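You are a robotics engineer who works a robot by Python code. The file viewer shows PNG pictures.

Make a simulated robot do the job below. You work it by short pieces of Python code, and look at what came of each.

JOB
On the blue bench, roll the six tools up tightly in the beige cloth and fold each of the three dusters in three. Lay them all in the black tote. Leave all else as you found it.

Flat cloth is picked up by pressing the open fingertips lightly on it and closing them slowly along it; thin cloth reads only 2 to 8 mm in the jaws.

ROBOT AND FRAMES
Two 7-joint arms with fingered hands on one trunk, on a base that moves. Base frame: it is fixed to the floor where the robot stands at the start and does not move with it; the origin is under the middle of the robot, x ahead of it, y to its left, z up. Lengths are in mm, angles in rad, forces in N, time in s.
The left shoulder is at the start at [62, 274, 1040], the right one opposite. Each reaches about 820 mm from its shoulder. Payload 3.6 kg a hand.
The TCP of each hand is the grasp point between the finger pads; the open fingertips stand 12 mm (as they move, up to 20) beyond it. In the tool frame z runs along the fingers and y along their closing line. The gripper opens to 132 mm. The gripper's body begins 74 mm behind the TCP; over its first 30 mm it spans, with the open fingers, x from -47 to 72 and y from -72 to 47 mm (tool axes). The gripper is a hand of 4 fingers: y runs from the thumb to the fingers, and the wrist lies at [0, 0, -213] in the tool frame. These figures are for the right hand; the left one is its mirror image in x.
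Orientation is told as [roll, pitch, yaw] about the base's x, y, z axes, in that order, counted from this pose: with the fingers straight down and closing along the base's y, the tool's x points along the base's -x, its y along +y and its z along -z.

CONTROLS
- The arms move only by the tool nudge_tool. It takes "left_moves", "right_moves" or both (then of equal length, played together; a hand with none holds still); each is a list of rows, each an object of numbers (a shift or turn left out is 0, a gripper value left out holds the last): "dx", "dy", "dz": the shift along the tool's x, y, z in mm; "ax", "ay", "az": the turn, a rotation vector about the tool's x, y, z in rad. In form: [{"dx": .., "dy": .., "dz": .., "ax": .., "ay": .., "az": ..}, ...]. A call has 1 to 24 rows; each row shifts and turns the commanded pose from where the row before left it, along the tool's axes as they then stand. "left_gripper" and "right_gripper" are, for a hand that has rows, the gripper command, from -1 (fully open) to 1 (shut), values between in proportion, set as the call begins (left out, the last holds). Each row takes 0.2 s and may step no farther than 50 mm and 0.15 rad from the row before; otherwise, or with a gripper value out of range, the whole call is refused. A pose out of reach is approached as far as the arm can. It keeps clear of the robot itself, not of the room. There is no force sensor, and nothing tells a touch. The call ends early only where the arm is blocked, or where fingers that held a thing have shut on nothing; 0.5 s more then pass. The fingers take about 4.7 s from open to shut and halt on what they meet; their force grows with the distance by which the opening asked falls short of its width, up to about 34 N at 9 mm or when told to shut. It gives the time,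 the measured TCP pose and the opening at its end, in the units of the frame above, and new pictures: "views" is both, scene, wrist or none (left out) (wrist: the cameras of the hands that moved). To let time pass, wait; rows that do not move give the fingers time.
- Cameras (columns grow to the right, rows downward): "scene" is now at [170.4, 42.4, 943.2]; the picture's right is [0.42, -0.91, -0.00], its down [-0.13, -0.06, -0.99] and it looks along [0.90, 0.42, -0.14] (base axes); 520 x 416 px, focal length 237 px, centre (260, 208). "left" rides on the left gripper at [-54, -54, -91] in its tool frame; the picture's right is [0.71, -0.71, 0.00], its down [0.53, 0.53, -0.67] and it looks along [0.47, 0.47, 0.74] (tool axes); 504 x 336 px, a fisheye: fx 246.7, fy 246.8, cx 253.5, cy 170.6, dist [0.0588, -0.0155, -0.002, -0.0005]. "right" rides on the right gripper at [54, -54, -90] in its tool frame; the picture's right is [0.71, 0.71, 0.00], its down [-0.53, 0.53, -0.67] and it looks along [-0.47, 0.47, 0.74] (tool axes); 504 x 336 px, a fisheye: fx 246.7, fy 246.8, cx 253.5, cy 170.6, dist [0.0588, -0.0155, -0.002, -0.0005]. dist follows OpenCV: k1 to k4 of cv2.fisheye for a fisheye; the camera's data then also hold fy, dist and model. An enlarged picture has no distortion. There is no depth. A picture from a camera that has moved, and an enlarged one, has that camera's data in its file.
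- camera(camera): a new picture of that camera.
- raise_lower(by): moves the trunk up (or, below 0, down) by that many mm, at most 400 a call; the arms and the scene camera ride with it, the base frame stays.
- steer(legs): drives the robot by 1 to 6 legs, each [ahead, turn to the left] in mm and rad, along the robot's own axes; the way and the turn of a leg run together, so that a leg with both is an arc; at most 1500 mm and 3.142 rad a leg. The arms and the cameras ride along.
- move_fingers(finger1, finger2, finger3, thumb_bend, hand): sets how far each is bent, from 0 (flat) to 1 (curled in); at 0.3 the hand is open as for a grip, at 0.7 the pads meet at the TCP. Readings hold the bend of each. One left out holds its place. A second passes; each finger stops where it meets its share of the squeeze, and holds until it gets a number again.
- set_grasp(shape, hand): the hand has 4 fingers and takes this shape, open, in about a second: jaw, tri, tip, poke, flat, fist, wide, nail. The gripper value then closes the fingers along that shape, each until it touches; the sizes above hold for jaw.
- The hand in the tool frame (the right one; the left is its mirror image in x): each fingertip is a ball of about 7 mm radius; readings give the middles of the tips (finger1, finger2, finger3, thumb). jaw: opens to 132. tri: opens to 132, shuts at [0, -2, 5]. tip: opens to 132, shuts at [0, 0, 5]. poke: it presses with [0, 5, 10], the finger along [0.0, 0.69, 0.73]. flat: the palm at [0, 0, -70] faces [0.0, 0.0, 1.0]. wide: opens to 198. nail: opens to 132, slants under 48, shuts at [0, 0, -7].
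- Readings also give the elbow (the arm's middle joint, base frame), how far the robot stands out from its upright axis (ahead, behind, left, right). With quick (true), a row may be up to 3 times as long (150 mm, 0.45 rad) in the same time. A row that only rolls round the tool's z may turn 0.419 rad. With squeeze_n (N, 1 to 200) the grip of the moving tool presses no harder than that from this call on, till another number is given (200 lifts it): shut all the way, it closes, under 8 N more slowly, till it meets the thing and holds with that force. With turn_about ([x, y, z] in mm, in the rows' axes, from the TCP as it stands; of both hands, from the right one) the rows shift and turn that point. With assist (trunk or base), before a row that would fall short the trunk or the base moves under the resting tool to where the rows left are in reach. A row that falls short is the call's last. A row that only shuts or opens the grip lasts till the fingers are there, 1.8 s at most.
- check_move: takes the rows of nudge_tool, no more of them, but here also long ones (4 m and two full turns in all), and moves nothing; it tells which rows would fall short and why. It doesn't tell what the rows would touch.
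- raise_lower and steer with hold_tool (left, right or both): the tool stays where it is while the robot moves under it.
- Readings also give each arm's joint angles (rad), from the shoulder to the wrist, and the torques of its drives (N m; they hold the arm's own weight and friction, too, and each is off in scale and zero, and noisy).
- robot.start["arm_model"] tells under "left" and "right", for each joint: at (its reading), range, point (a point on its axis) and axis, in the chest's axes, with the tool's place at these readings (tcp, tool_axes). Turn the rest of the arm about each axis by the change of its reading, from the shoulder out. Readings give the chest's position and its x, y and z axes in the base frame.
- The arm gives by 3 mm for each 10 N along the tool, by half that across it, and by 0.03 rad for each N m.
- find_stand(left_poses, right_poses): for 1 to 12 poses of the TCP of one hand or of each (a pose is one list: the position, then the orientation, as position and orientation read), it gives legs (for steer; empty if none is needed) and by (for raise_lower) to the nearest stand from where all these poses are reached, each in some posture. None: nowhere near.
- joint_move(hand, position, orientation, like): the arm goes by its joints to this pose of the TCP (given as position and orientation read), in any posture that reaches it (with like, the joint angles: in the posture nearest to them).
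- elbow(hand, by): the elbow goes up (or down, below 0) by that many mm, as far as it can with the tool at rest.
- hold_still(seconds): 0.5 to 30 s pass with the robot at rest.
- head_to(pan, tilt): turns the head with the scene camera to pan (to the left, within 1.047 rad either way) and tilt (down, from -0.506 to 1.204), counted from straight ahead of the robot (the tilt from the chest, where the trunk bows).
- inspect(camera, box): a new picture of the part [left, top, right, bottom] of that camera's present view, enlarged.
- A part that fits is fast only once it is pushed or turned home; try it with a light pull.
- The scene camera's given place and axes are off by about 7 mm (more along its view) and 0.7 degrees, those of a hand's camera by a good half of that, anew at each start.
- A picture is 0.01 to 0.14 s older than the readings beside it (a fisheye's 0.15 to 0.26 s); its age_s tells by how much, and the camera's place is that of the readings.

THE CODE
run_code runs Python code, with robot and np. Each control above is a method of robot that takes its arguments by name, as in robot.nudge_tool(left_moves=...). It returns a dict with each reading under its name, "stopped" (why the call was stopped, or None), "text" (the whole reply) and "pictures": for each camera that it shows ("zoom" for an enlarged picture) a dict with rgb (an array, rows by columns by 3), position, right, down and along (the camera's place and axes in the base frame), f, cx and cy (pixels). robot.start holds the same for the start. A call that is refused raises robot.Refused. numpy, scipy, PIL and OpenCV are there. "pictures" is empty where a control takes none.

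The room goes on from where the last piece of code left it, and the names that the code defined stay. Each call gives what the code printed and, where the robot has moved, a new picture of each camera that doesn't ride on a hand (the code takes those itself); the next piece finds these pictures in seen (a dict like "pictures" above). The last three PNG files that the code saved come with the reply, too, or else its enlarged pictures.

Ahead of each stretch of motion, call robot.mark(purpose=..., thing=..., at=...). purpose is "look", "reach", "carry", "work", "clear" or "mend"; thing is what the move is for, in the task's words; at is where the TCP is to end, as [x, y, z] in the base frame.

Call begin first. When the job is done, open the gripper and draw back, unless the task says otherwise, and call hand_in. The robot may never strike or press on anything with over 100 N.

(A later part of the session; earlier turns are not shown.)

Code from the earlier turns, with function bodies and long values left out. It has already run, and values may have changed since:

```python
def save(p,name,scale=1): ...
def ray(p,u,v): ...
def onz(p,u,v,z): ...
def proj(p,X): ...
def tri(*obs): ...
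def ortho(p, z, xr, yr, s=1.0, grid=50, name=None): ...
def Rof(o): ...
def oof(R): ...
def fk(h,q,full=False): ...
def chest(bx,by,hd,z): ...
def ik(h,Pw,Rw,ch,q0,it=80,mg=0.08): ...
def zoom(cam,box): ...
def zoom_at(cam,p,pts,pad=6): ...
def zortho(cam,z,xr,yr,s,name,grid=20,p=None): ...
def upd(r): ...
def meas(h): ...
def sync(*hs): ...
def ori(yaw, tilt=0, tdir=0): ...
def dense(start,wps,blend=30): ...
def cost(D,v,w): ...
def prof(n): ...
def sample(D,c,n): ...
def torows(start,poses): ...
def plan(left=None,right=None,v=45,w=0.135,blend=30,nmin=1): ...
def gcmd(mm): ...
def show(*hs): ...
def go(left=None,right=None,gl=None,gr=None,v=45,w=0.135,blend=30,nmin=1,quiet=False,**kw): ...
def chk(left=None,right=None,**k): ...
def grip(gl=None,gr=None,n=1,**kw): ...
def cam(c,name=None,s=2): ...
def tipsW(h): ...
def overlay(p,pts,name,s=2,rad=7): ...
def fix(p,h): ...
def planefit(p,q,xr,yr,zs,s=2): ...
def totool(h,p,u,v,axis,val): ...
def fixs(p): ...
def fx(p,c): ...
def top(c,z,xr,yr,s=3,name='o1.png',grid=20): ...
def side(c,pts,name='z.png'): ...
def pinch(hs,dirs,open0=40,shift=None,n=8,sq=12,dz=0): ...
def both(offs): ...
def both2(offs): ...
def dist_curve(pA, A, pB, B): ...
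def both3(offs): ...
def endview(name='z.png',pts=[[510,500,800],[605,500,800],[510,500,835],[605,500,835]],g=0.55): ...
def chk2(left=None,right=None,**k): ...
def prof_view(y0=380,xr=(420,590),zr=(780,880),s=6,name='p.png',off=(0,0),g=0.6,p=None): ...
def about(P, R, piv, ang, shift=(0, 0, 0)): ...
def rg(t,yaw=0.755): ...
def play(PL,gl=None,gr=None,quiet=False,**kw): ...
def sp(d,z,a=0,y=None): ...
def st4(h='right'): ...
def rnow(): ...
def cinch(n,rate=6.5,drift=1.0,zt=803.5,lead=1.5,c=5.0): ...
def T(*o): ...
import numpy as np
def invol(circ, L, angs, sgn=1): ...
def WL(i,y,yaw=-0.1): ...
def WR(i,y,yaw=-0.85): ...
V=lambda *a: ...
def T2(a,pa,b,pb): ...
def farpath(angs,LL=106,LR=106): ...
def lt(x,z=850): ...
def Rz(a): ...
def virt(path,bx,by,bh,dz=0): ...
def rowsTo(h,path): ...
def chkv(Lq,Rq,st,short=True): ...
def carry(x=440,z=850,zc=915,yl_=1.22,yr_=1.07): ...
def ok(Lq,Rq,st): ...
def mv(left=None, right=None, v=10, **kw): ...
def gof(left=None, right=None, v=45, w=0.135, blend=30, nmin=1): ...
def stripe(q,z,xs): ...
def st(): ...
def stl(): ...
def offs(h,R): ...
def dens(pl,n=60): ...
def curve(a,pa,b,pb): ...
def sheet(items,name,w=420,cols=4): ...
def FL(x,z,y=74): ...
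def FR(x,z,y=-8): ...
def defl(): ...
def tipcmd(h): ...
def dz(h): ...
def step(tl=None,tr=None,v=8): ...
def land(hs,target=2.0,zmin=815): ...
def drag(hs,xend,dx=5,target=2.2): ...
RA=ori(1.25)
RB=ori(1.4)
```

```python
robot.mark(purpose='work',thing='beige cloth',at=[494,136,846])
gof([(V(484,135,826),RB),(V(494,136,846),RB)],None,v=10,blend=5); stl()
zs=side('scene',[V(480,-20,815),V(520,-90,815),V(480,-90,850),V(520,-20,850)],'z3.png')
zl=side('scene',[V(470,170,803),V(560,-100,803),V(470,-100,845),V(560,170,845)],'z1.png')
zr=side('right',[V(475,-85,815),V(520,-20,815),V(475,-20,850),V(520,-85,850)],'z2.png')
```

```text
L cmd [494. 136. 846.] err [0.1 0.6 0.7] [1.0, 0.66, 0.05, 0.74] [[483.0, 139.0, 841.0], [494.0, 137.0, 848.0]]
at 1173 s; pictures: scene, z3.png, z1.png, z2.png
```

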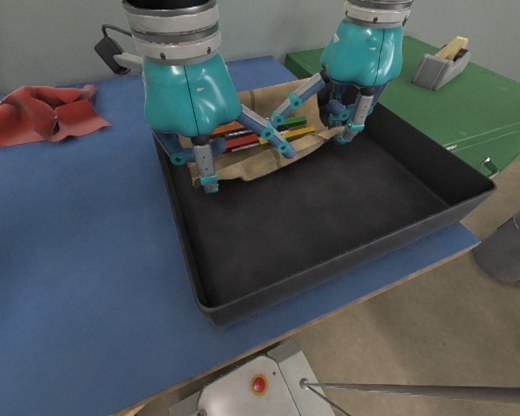

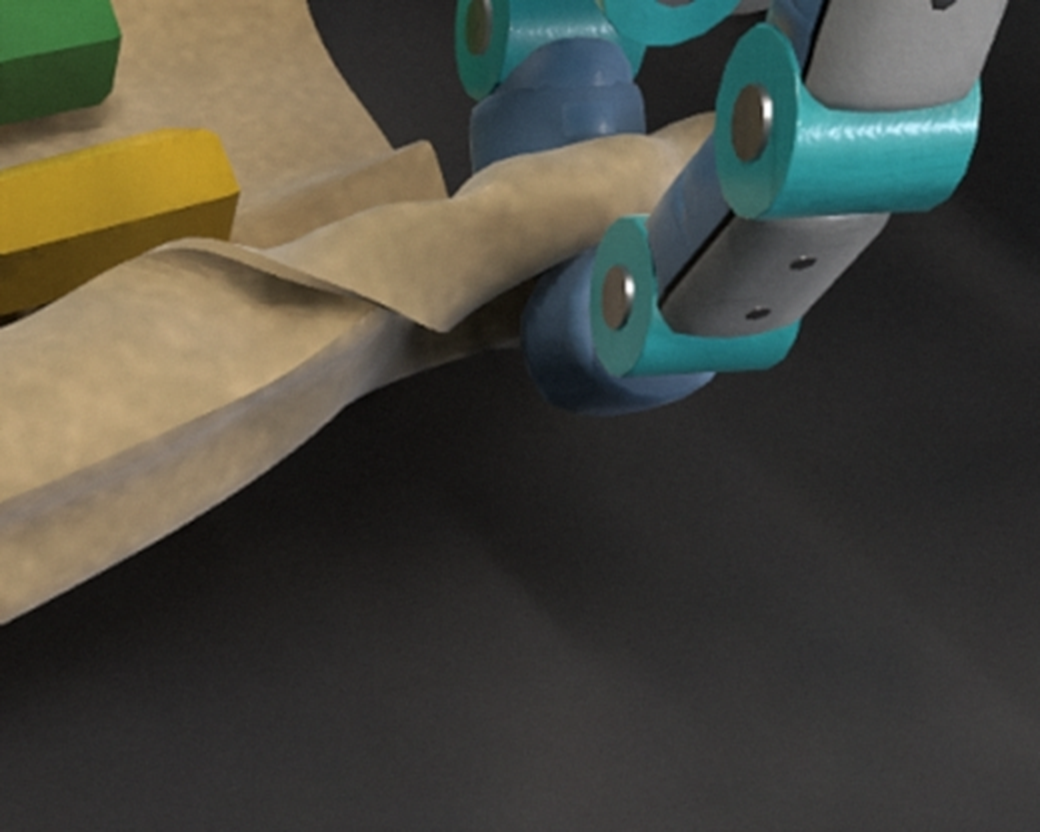

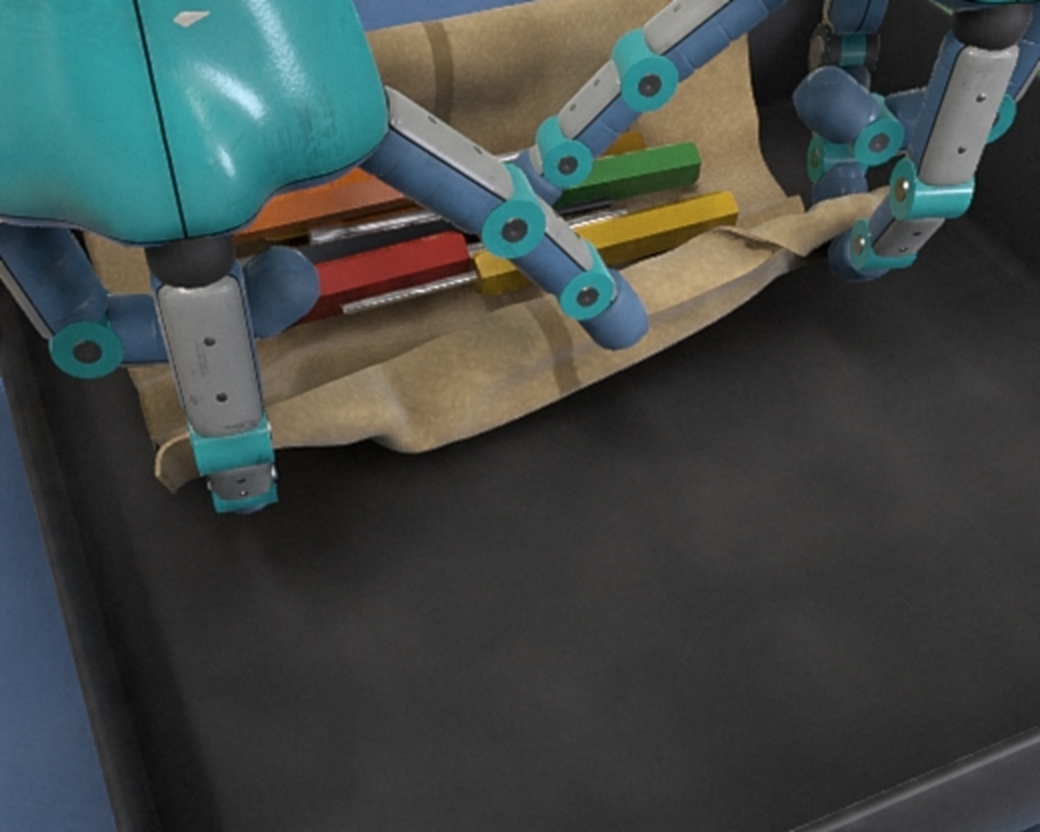

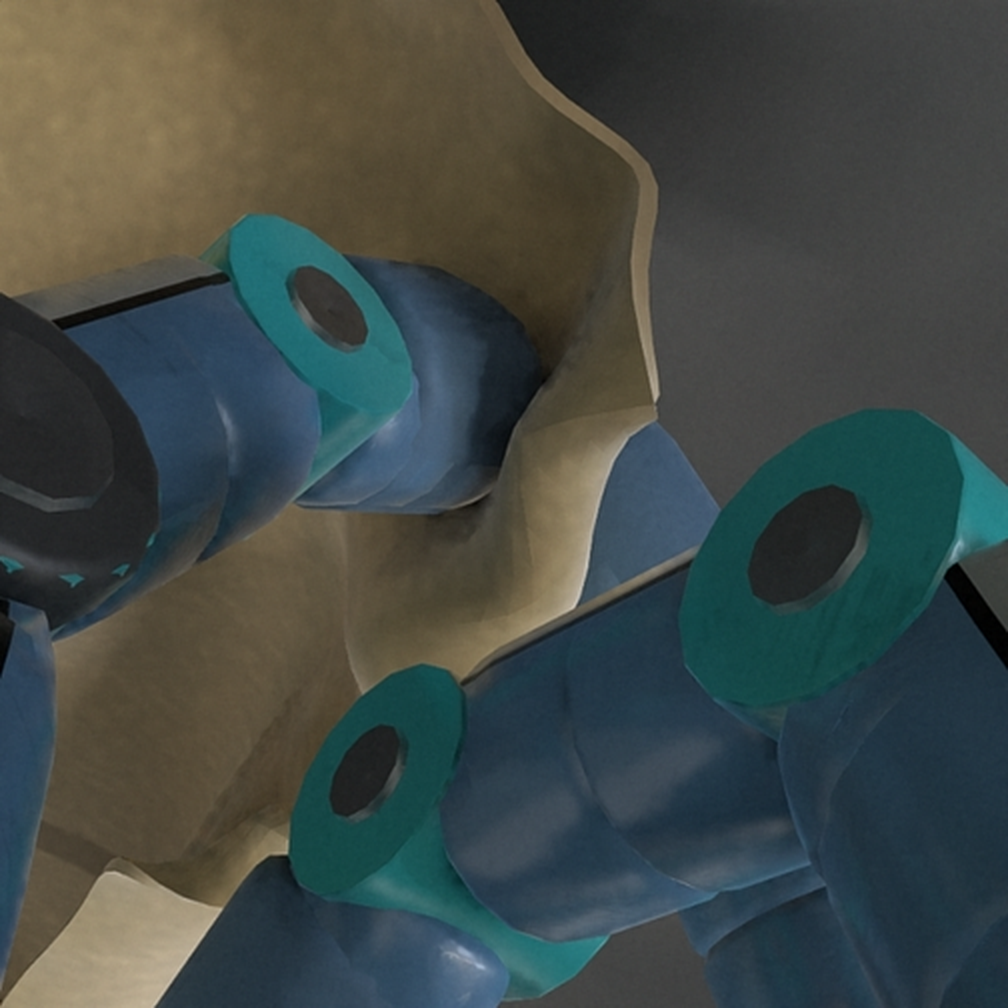

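```python
for tl in (0,0.2,0.35,0.5):
    print(tl, chk2([(V(505,136,872),RB),(V(338,136,876),ori(1.4,tl,np.pi))],[(V(509,-76,854),RA),(V(349,-76,862),ori(1.3,tl,np.pi))])[:200])
robot.mark(purpose='work',thing='beige cloth',at=[449,-76,854])
l=[(V(503,137,870),RB),(V(445,137,872),ori(1.4,0.08,np.pi))]
r=[(V(508,-76,853),RA),(V(449,-76,854),ori(1.27,0.08,np.pi))]
t=chk2(l,r,v=14); print(t)
if t.startswith('every'):
    gof(l,r,v=12,blend=10)
stl(); st()
zl=side('scene',[V(430,170,803),V(640,-100,803),V(430,-100,865),V(640,170,865)],'z1.png')
c=cam('left','b.png'); c=cam('right','c.png')
```

```text
0 right hand would fall short: row 5, 6 (row 5: joint 4, 6 at its end (1 is at the shoulder); short by 7.0 mm and 0.0 rad; the last pose is in reach with the trunk moved by 50.0 mm; with assist the robo
0.2 every row is in reach
0.35 every row is in reach
0.5 every row is in reach
every row is in reach
L cmd [445. 137. 872.] err [0.  0.  0.1] [1.0, 0.66, 0.05, 0.73] [[433.0, 139.0, 867.0], [445.0, 137.0, 873.0]]
cmd [449. -76. 854.] err [ 1.   0.5 -0.5] [1.0, 0.69, 0.03, 0.71] [[442.0, -73.0, 849.0], [454.0, -77.0, 850.0]]
at 1176 s; pictures: scene, z1.png, b.png, c.png
```

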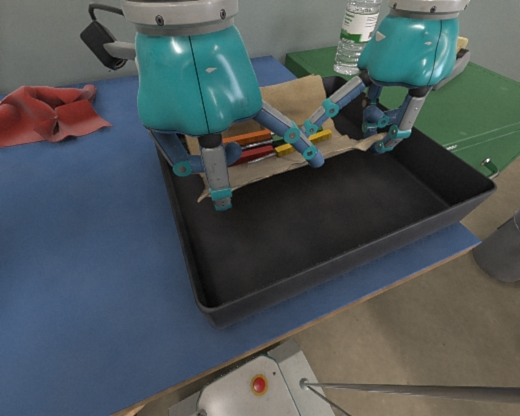

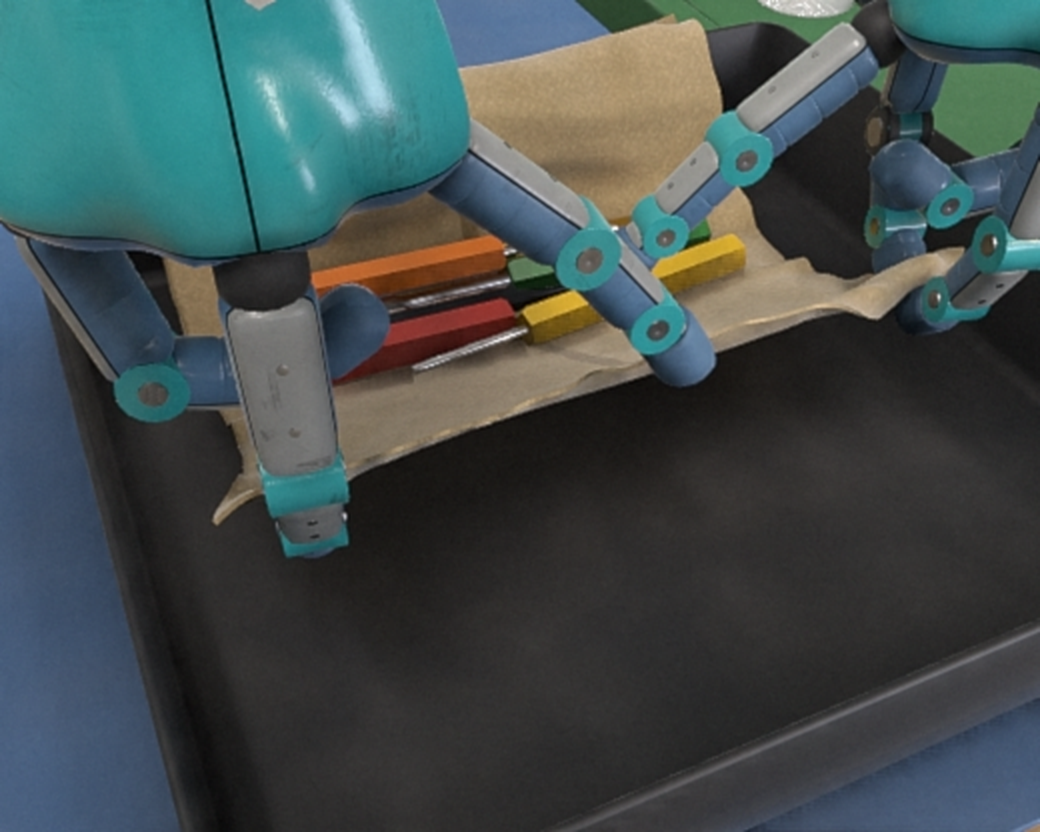

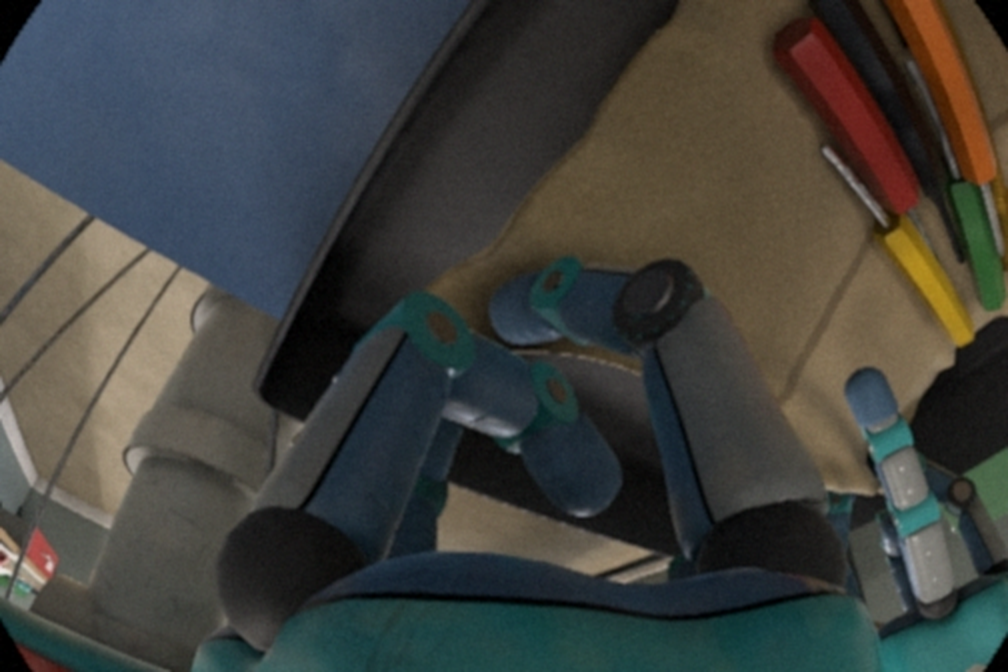

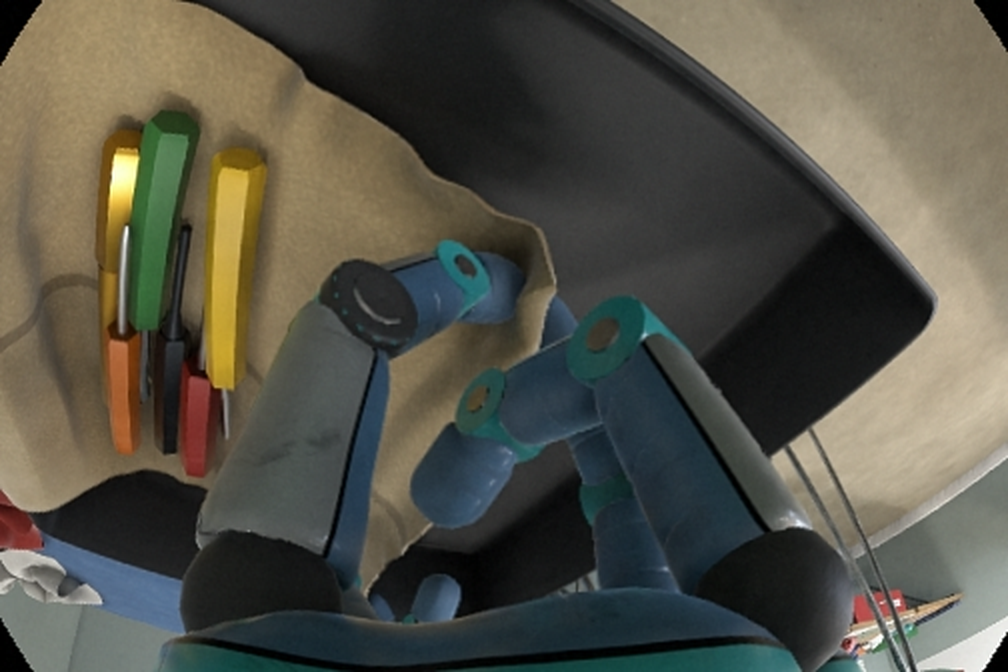

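```python
robot.mark(purpose='work',thing='beige cloth',at=[352,-76,856])
l=[(V(348,137,873),ori(1.4,0.27,np.pi))]
r=[(V(354,-76,855),ori(1.3,0.27,np.pi))]
t=chk2(l,r,v=14); print(t)
if t.startswith('every'):
    gof(l,r,v=12,blend=10)
stl(); st()
zl=side('scene',[V(340,170,803),V(640,-100,803),V(340,-100,865),V(640,170,865)],'z1.png')
top('left',813,(340,640),(-110,190),3,'o2.png')
top('right',813,(340,640),(-140,160),3,'o3.png')
```

```text
every row is in reach
L cmd [348. 137. 873.] err [0.3 0.3 0. ] [1.0, 0.66, 0.05, 0.73] [[336.0, 139.0, 870.0], [349.0, 137.0, 874.0]]
cmd [354. -76. 855.] err [ 0.4  0.7 -1.3] [1.0, 0.69, 0.03, 0.71] [[346.0, -73.0, 851.0], [358.0, -77.0, 849.0]]
at 1178 s; pictures: scene, z1.png, o2.png, o3.png
```

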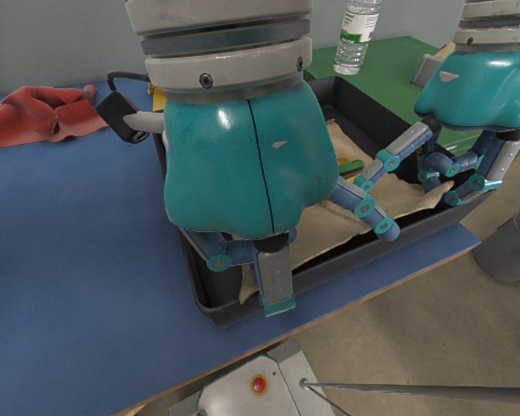

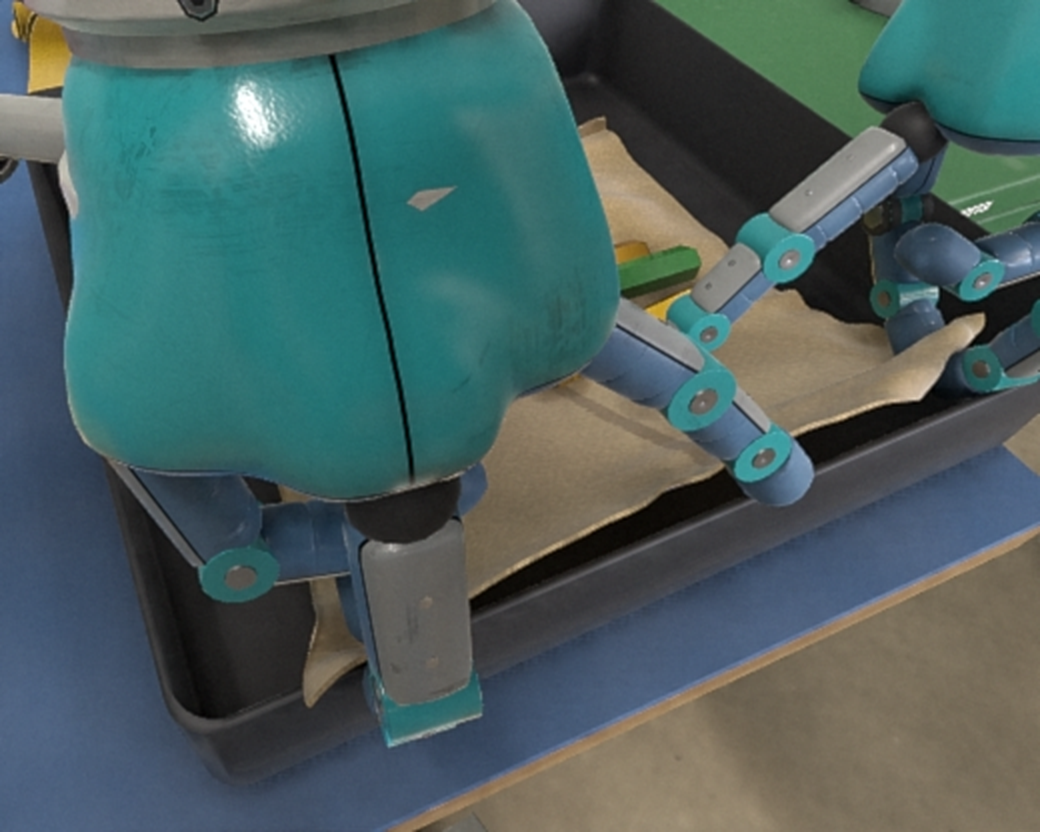

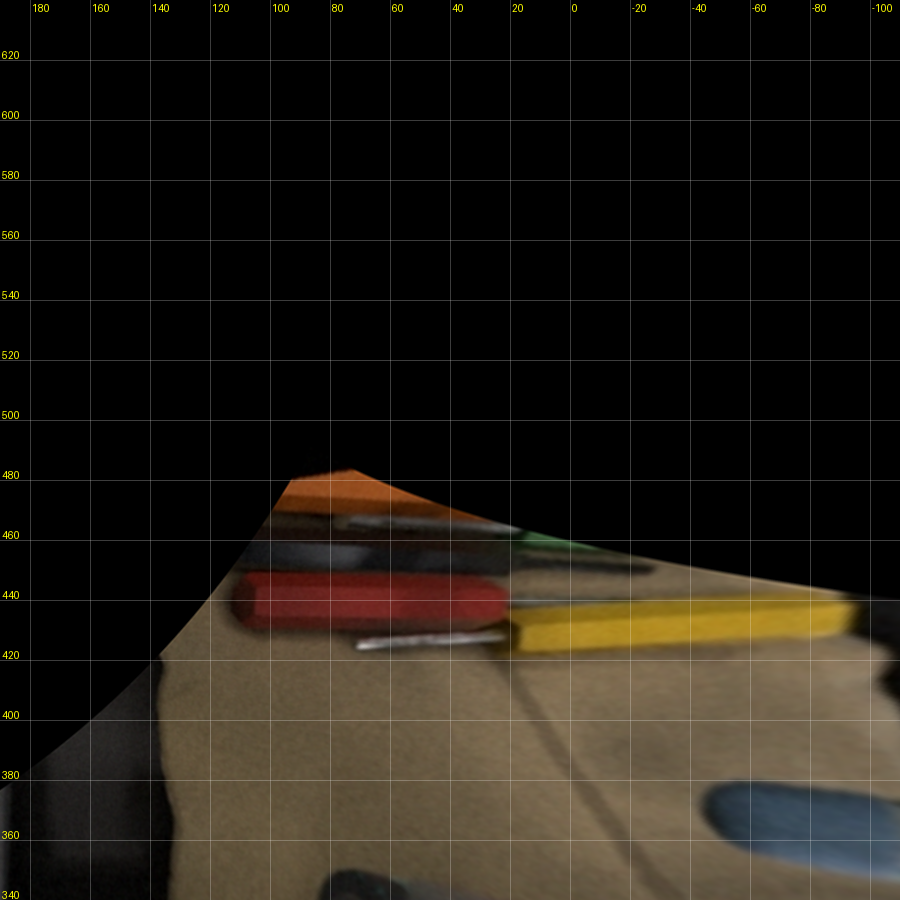

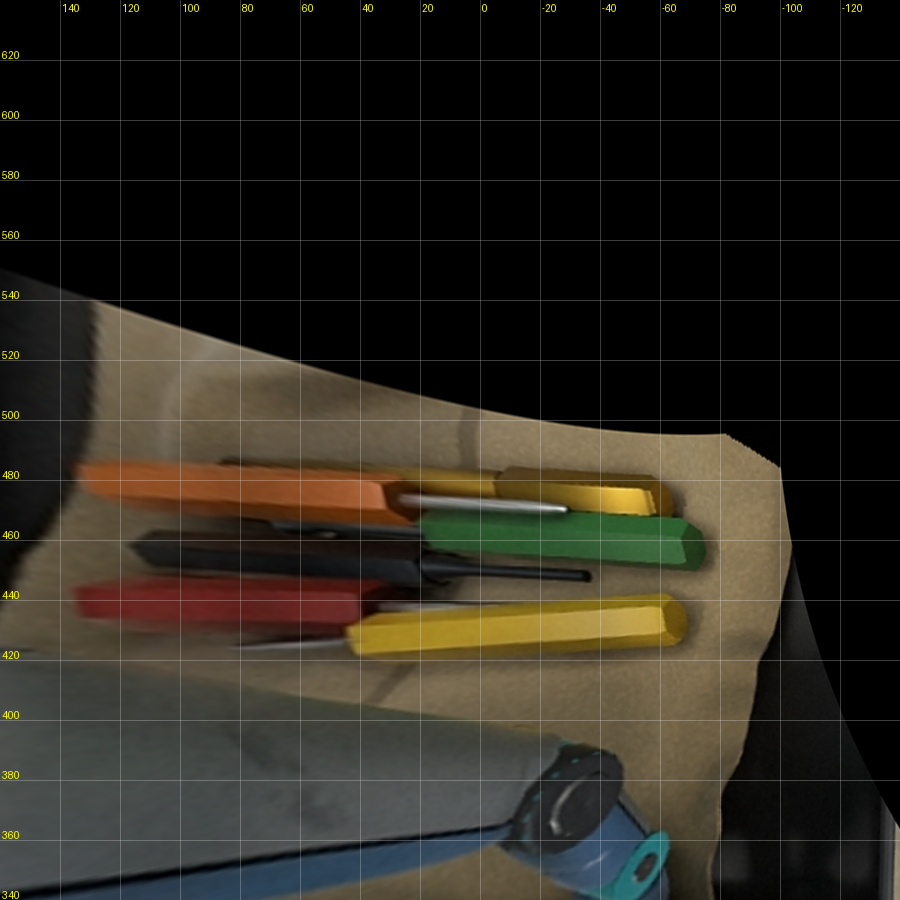

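```python
sc=1040/zl['rgb'].shape[1]
for p in [(603,120),(582,125),(594,76),(620,150)]:
    print(p,onz(zl,p[0]/sc,p[1]/sc,805).round(0),onz(zl,p[0]/sc,p[1]/sc,812).round(0))
zt=side('scene',[V(540,-20,803),V(640,-140,803),V(540,-140,830),V(640,-20,830)],'z1.png')
c=cam('right','c.png')
```

```text
(603, 120) [ 574. -123.  805.] [ 565. -114.  812.]
(582, 125) [ 575. -109.  805.] [ 566. -101.  812.]
(594, 76) [ 616. -147.  805.] [ 606. -138.  812.]
(620, 150) [ 545. -113.  805.] [ 537. -105.  812.]
at 1178 s; pictures: z1.png, c.png
```

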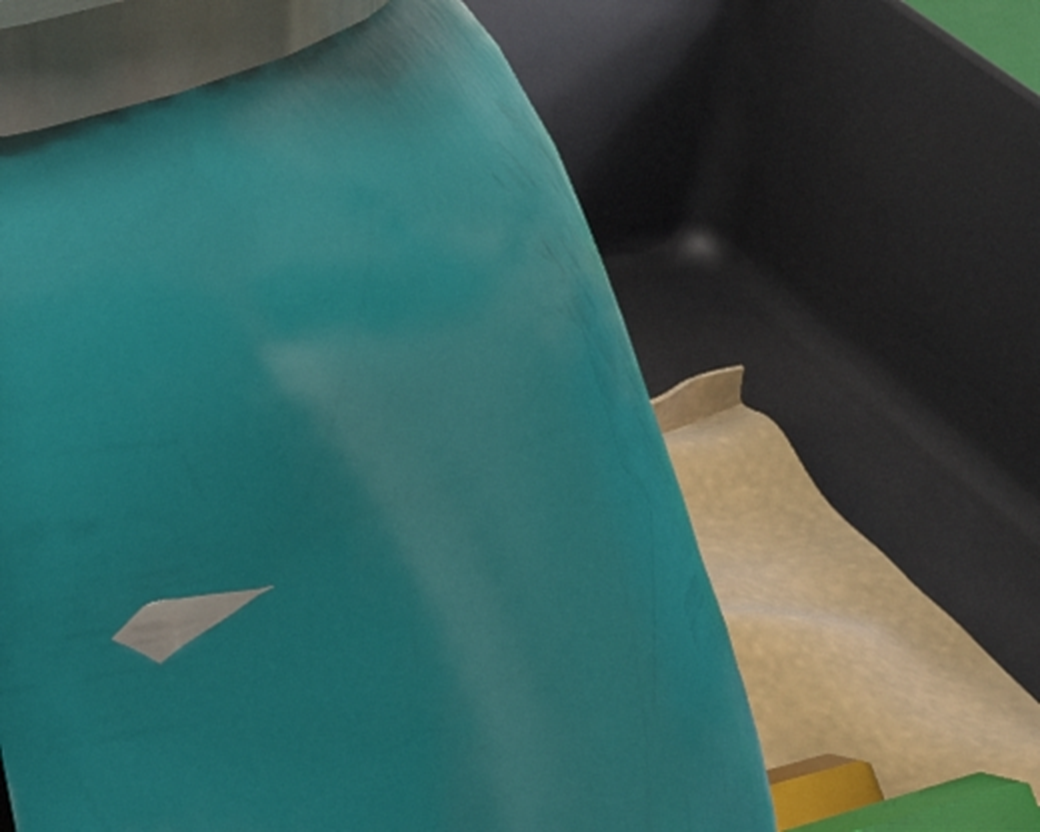

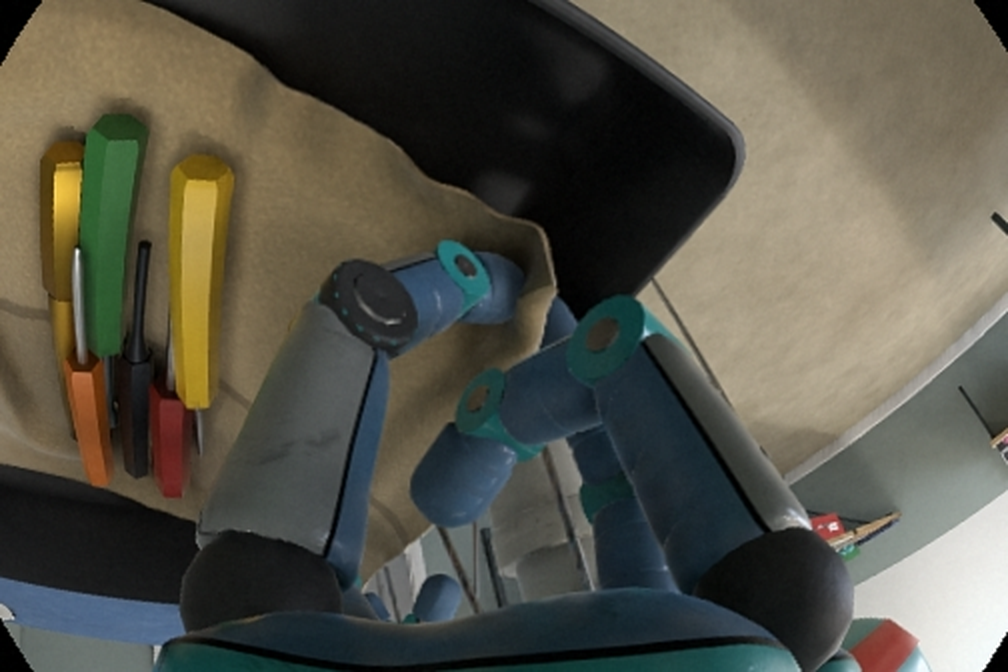

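```python
cR=[(432,814.5,9.5),(460,816,9.5),(477,812,8)]
cL=[(440,815,10),(477,822,9.5)]
pr=tipsW('right')[[1,3]].mean(0); pl=tipsW('left')[[1,3]].mean(0); print(pr,pl)
def fitL(c,p):
    best=None
    for L in np.arange(60,150,0.5):
        A=np.arange(0.2,1.4,0.01); q=invol(c,L,A); d=np.hypot(q[:,0]-p[0],q[:,1]-p[2]); i=d.argmin()
        if best is None or d[i]<best[0]: best=(d[i],L,A[i])
    return best
print(fitL(cR,pr),fitL(cL,pl))
A=np.array([0.9,1.2,1.57,1.9,2.3,2.6,2.9,3.14,3.4,3.7])
print(invol(cR,88,A).round(0).T); print(invol(cL,114,A).round(0).T)
offR=meas('right')[1].T@(pr-meas('right')[0]); offL=meas('left')[1].T@(pl-meas('left')[0]); print(offR,offL)
```

```text
[351.609 -74.821 849.905] [342.171 138.239 872.302]
(np.float64(0.3462106301539005), np.float64(92.5), np.float64(0.5200000000000002)) (np.float64(0.23536451563303815), np.float64(119.0), np.float64(0.6200000000000003))
[[375. 395. 422. 446. 469. 481. 488. 490. 489. 488.]
 [871. 882. 888. 884. 870. 855. 838. 826. 818. 815.]
 [ 79.  77.  73.  70.  66.  63.  60.  30.  28.   8.]]
[[367. 394. 430. 461. 493. 510. 520. 522. 521. 516.]
 [891. 906. 913. 908. 890. 869. 845. 832. 820. 809.]
 [105. 102.  98.  95.  91.  88.  85.  45.  43.  40.]]
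[0.   1.75 4.4 ] [0.05 5.8  2.3 ]
at 1178 s; pictures: none, as the robot has not moved
```

```python
def wrapP(c,Ls,As,y,Rs,off,sgn=1):
    out=[]
    for L,a,R in zip(Ls,As,Rs):
        q=invol(c,L,[a],sgn)[0]; out.append((V(q[0],y,q[1])-R@off,R))
    return out
As=[0.75,1.0,1.3,1.57,1.85,2.1,2.35,2.6]
n=len(As)
RsL=[ori(1.4-0.17*(i+1)/n,0.27,np.pi) for i in range(n)]; RsR=[ori(1.3-0.07*(i+1)/n,0.27,np.pi) for i in range(n)]
l=wrapP(cL,[115,114,114,114,114,114,114,114],As,137,RsL,offL); r=wrapP(cR,[89,88,88,88,88,88,88,88],As,-75,RsR,offR)
print([p[0].round(0).tolist() for p in l]); print([p[0].round(0).tolist() for p in r])
robot.mark(purpose='work',thing='beige cloth',at=r[-1][0].tolist())
t=chk2(l,r,v=18,blend=8); print(t)
if t.startswith('every'):
    gof(l,r,v=16,blend=8)
stl(); st()
zl=side('scene',[V(400,170,803),V(600,-110,803),V(400,-110,865),V(600,170,865)],'z1.png')
c=cam('left','b.png'); c=cam('right','c.png')
```

```text
[[361.0, 136.0, 882.0], [381.0, 136.0, 898.0], [409.0, 136.0, 910.0], [436.0, 136.0, 914.0], [463.0, 135.0, 910.0], [484.0, 135.0, 901.0], [502.0, 135.0, 887.0], [516.0, 135.0, 870.0]]
[[368.0, -75.0, 867.0], [384.0, -75.0, 879.0], [405.0, -76.0, 889.0], [425.0, -76.0, 891.0], [445.0, -76.0, 889.0], [461.0, -76.0, 882.0], [474.0, -76.0, 872.0], [484.0, -76.0, 859.0]]
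every row is in reach
L cmd [516.1 135.1 869.7] err [0.3 0.5 1. ] [1.0, 0.66, 0.05, 0.73] [[504.0, 139.0, 868.0], [517.0, 136.0, 872.0]]
cmd [484.1 -75.6 859.1] err [ 0.3  0.4 -0.8] [1.0, 0.69, 0.03, 0.7] [[476.0, -72.0, 855.0], [488.0, -77.0, 854.0]]
at 1182 s; pictures: scene, z1.png, b.png, c.png
```

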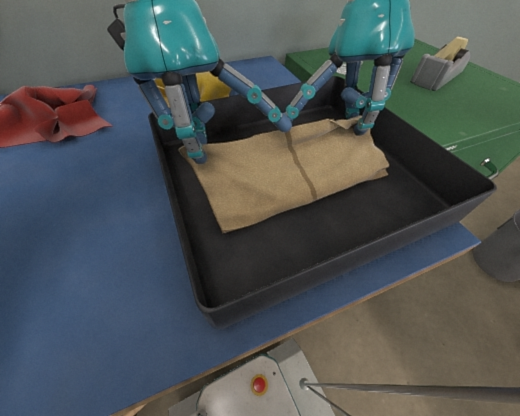

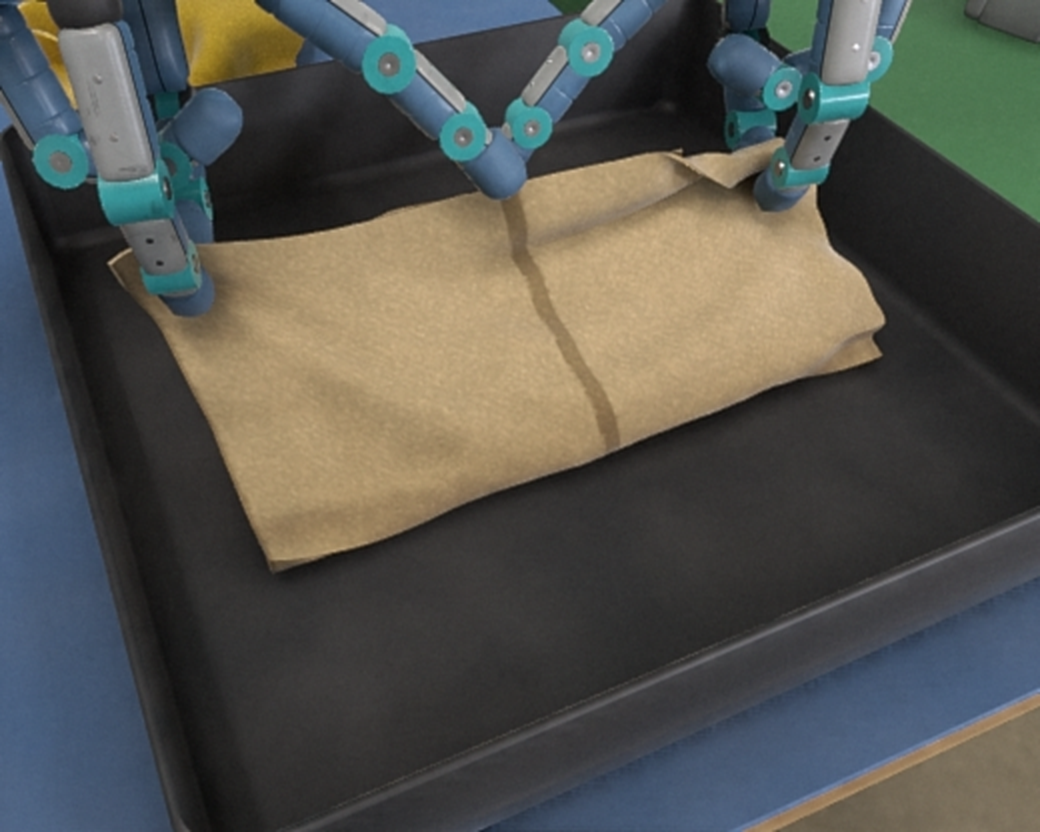

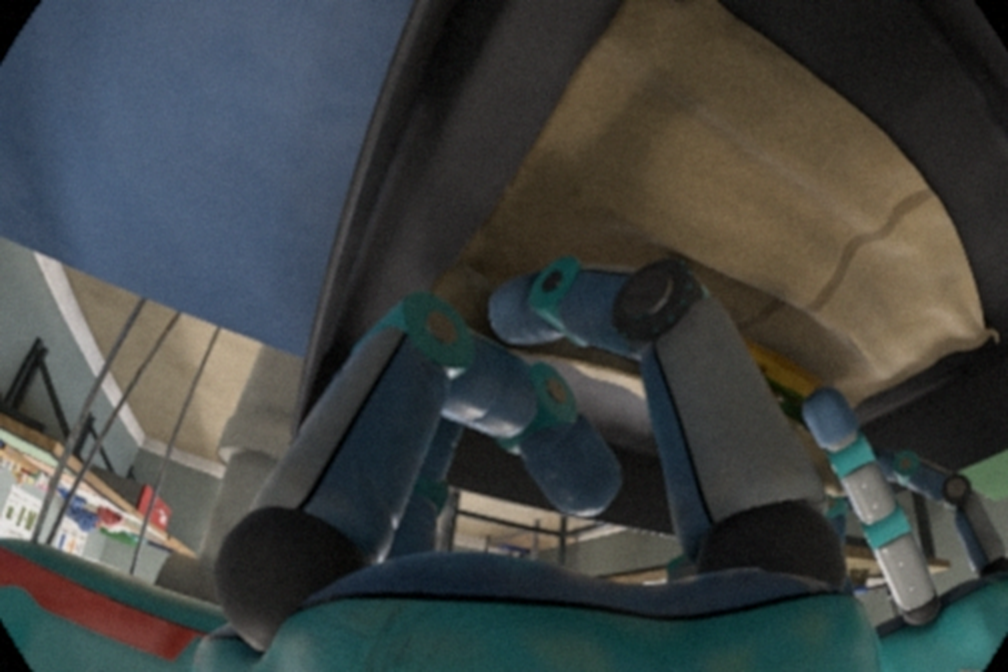

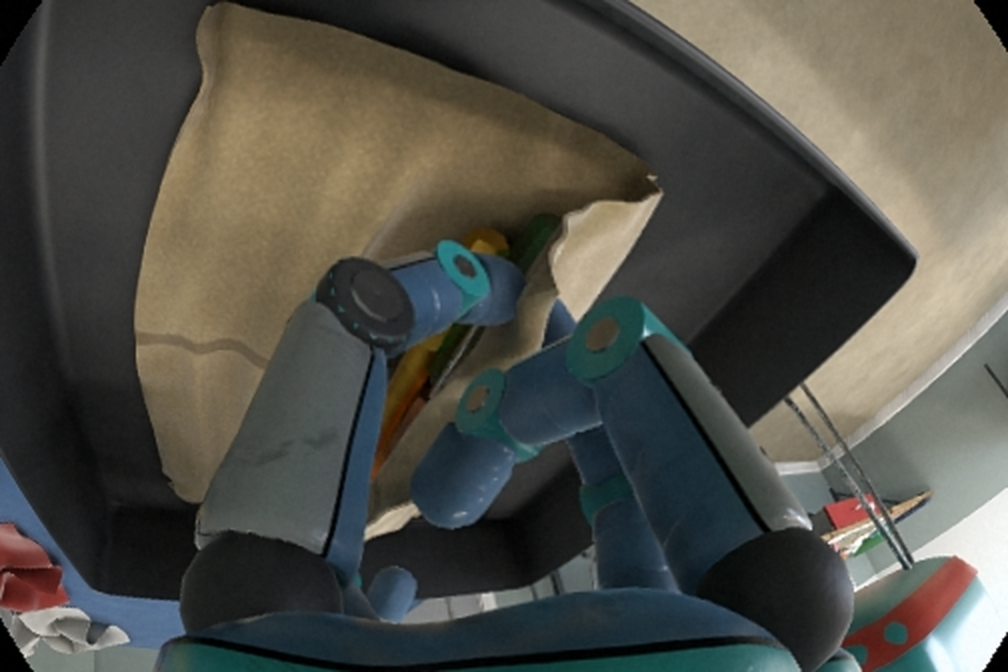

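```python
top('scene',810,(380,620),(-130,190),3,'o1.png')
top('right',810,(400,620),(-130,130),3,'o3.png')
top('left',806,(400,640),(-110,190),3,'o2.png')
```

```text
at 1182 s; pictures: o1.png, o3.png, o2.png
```

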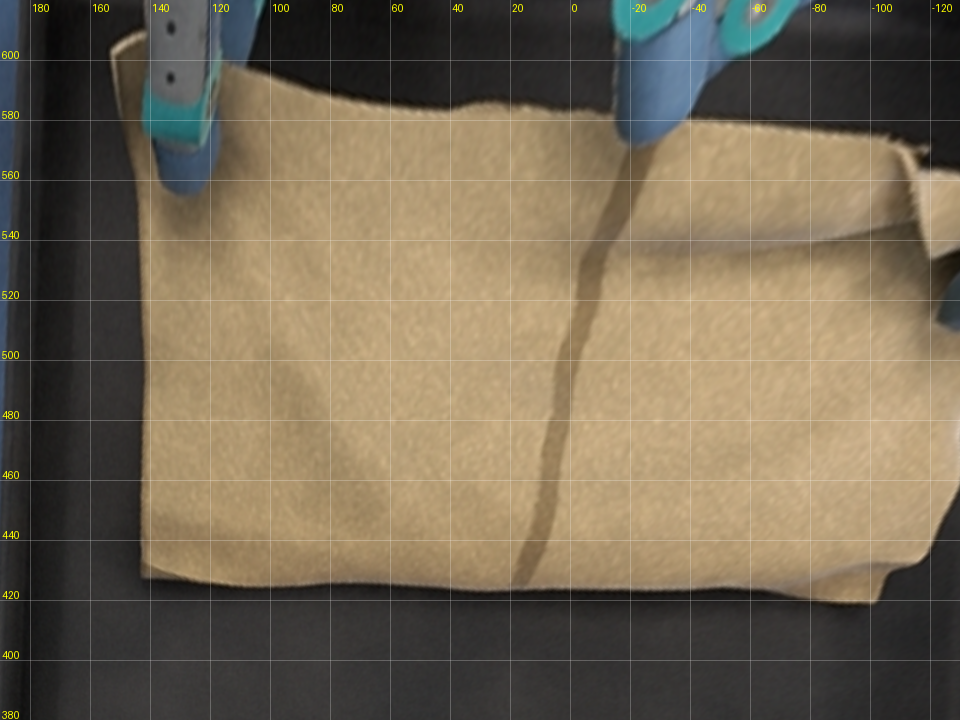

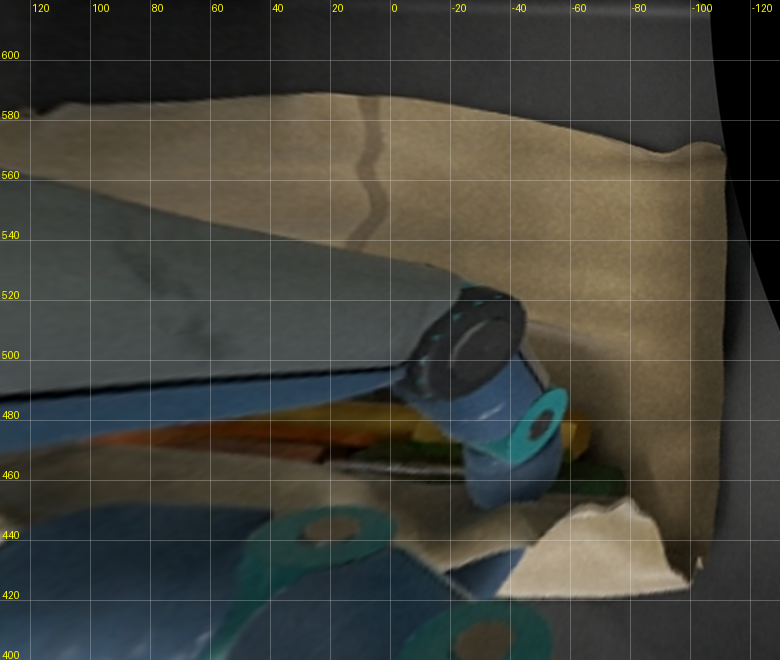

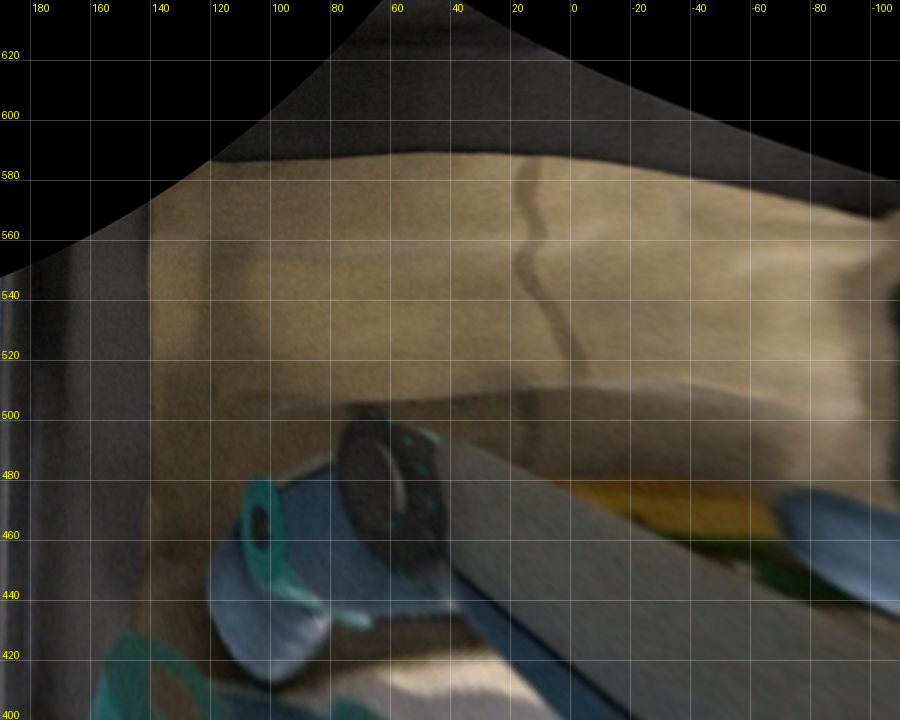

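```python
RL2=ori(1.23,0.27,np.pi); RR2=ori(1.23,0.27,np.pi)
l=[(V(x,136,z)-RL2@offL,RL2) for x,z in [(520,850),(523,834),(519,821),(512,817)]]
r=[(V(x,-76,z)-RR2@offR,RR2) for x,z in [(489,843),(493,834),(494,828),(494,826)]]
robot.mark(purpose='work',thing='beige cloth',at=r[-1][0].tolist())
t=chk2(l,r,v=14,blend=5); print(t)
if t.startswith('every'):
    gof(l,r,v=12,blend=5)
stl(); st()
zl=side('scene',[V(400,170,803),V(600,-110,803),V(400,-110,865),V(600,170,865)],'z1.png')
c=cam('left','b.png'); c=cam('right','c.png')
```

```text
every row is in reach
L cmd [517.9 134.1 817.8] err [-0.5  0.2  0.6] [1.0, 0.66, 0.05, 0.73] [[505.0, 138.0, 816.0], [518.0, 134.0, 820.0]]
cmd [496.8 -76.6 829.8] err [ 0.3  1.4 -0.3] [1.0, 0.69, 0.03, 0.7] [[488.0, -72.0, 826.0], [500.0, -77.0, 825.0]]
at 1183 s; pictures: scene, z1.png, b.png, c.png
```

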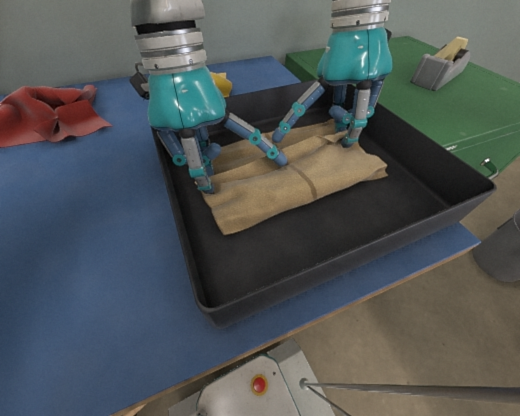

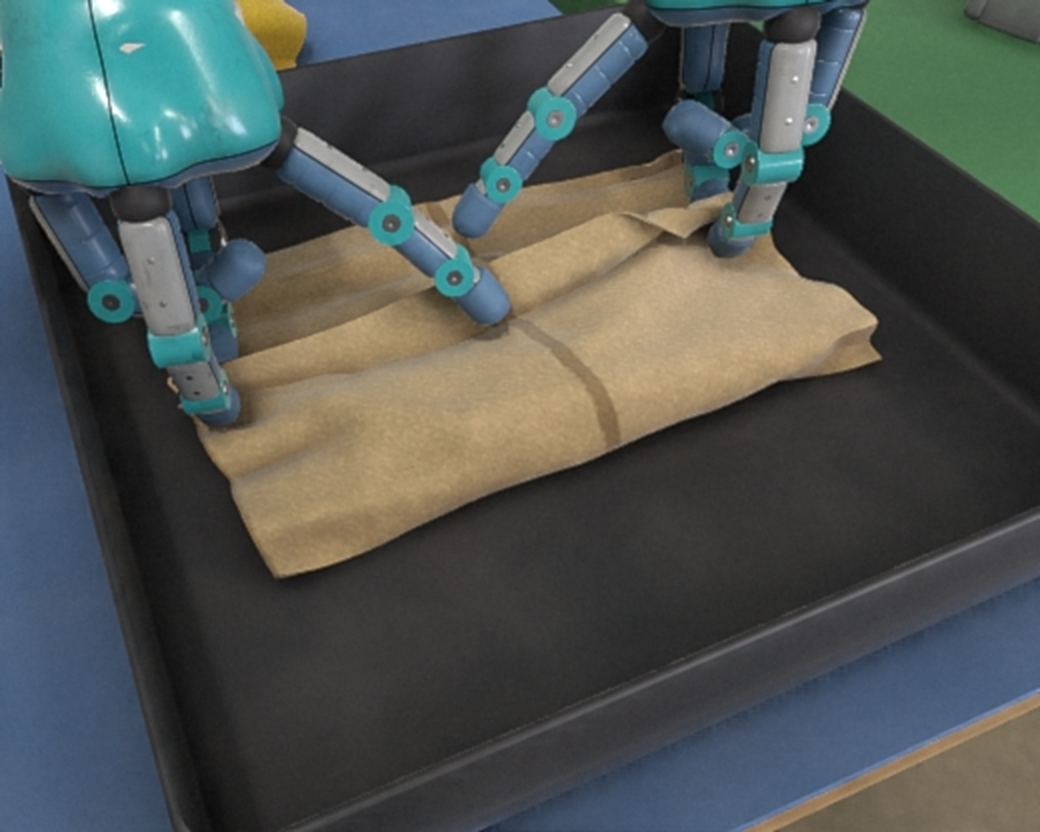

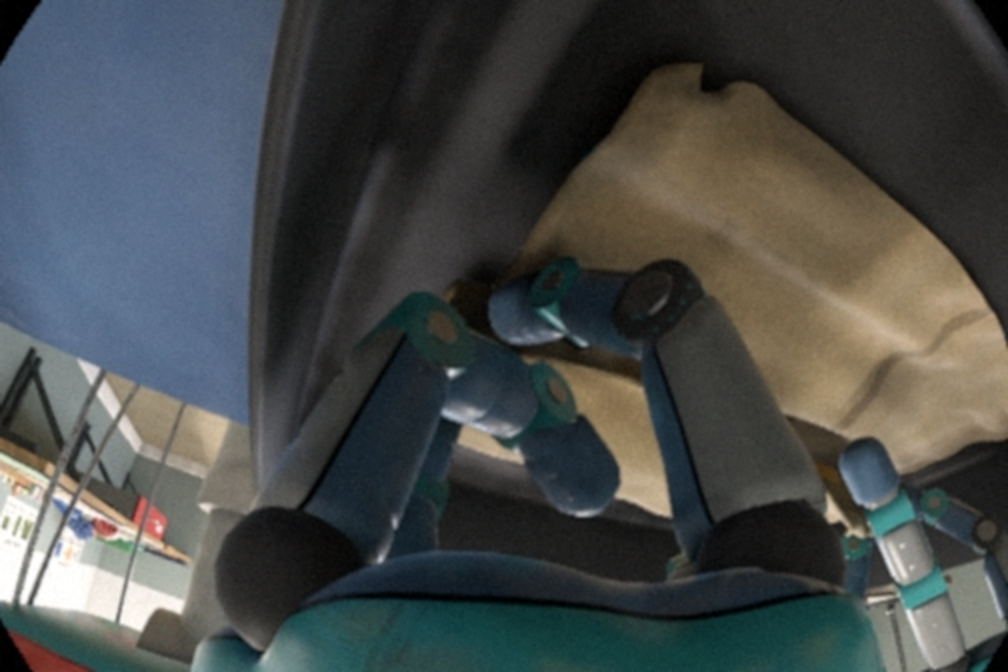

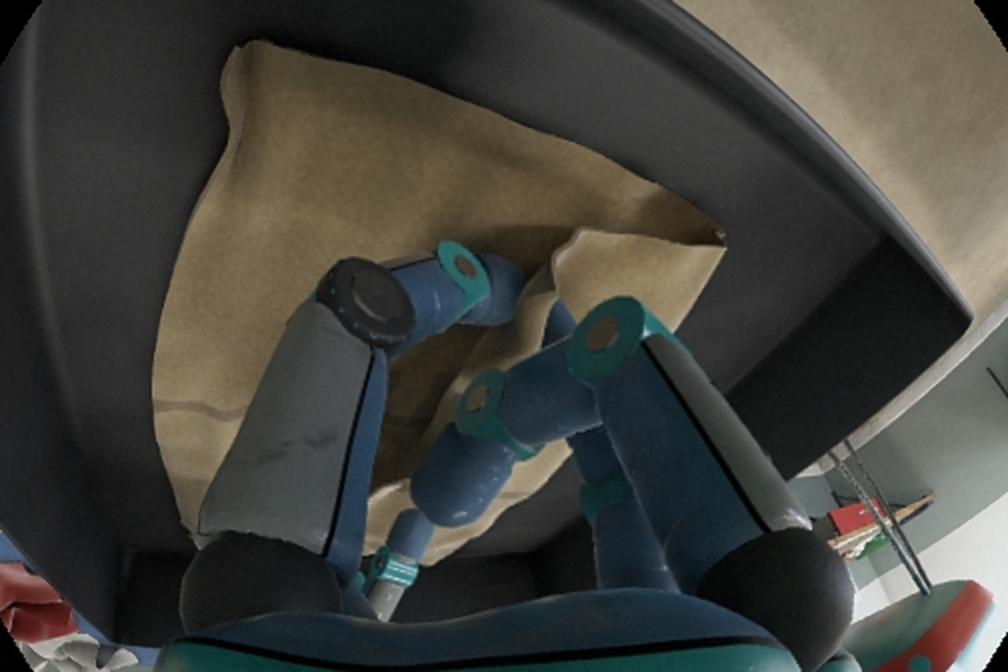

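```python
robot.mark(purpose='clear',thing='beige cloth',at=[548,-84,850])
upd(robot.move_fingers(thumb_bend=0.58,hand='left')); upd(robot.move_fingers(thumb_bend=0.58,hand='right'))
RL3=ori(1.25,0.0,np.pi); RR3=ori(1.25,0.0,np.pi)
l=[(V(527,134,828),RL2),(V(545,130,846),ori(1.24,0.12,np.pi)),(V(560,124,850),RL3)]
r=[(V(508,-77,838),RR2),(V(528,-80,848),ori(1.24,0.12,np.pi)),(V(546,-84,850),RR3)]
t=chk2(l,r,v=14,blend=5); print(t)
if t.startswith('every'):
    gof(l,r,v=14,blend=8)
    upd(robot.move_fingers(finger2=0.58,hand='left')); upd(robot.move_fingers(finger2=0.58,hand='right'))
stl(); st(); print(tipsW('left').round(0), tipsW('right').round(0))
zl=side('scene',[V(400,170,803),V(600,-110,803),V(400,-110,865),V(600,170,865)],'z1.png')
top('left',807,(470,630),(60,190),5,'o2.png')
top('right',807,(470,630),(-140,-10),5,'o3.png')
```

```text
every row is in reach
L cmd [560. 124. 850.] err [ 0.5 -0.1  1. ] [1.0, 0.57, 0.05, 0.57] [[534.0, 133.0, 846.0], [587.0, 115.0, 846.0]]
cmd [546. -84. 850.] err [ 0.2  0.8 -0.6] [1.0, 0.67, 0.03, 0.57] [[533.0, -79.0, 847.0], [574.0, -93.0, 845.0]]
[[555. 108. 890.]
 [534. 133. 846.]
 [530.  32. 862.]
 [587. 115. 846.]] [[552. -67. 888.]
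 [533. -79. 847.]
 [578.  10. 860.]
 [574. -93. 845.]]
at 1190 s; pictures: scene, z1.png, o2.png, o3.png
```

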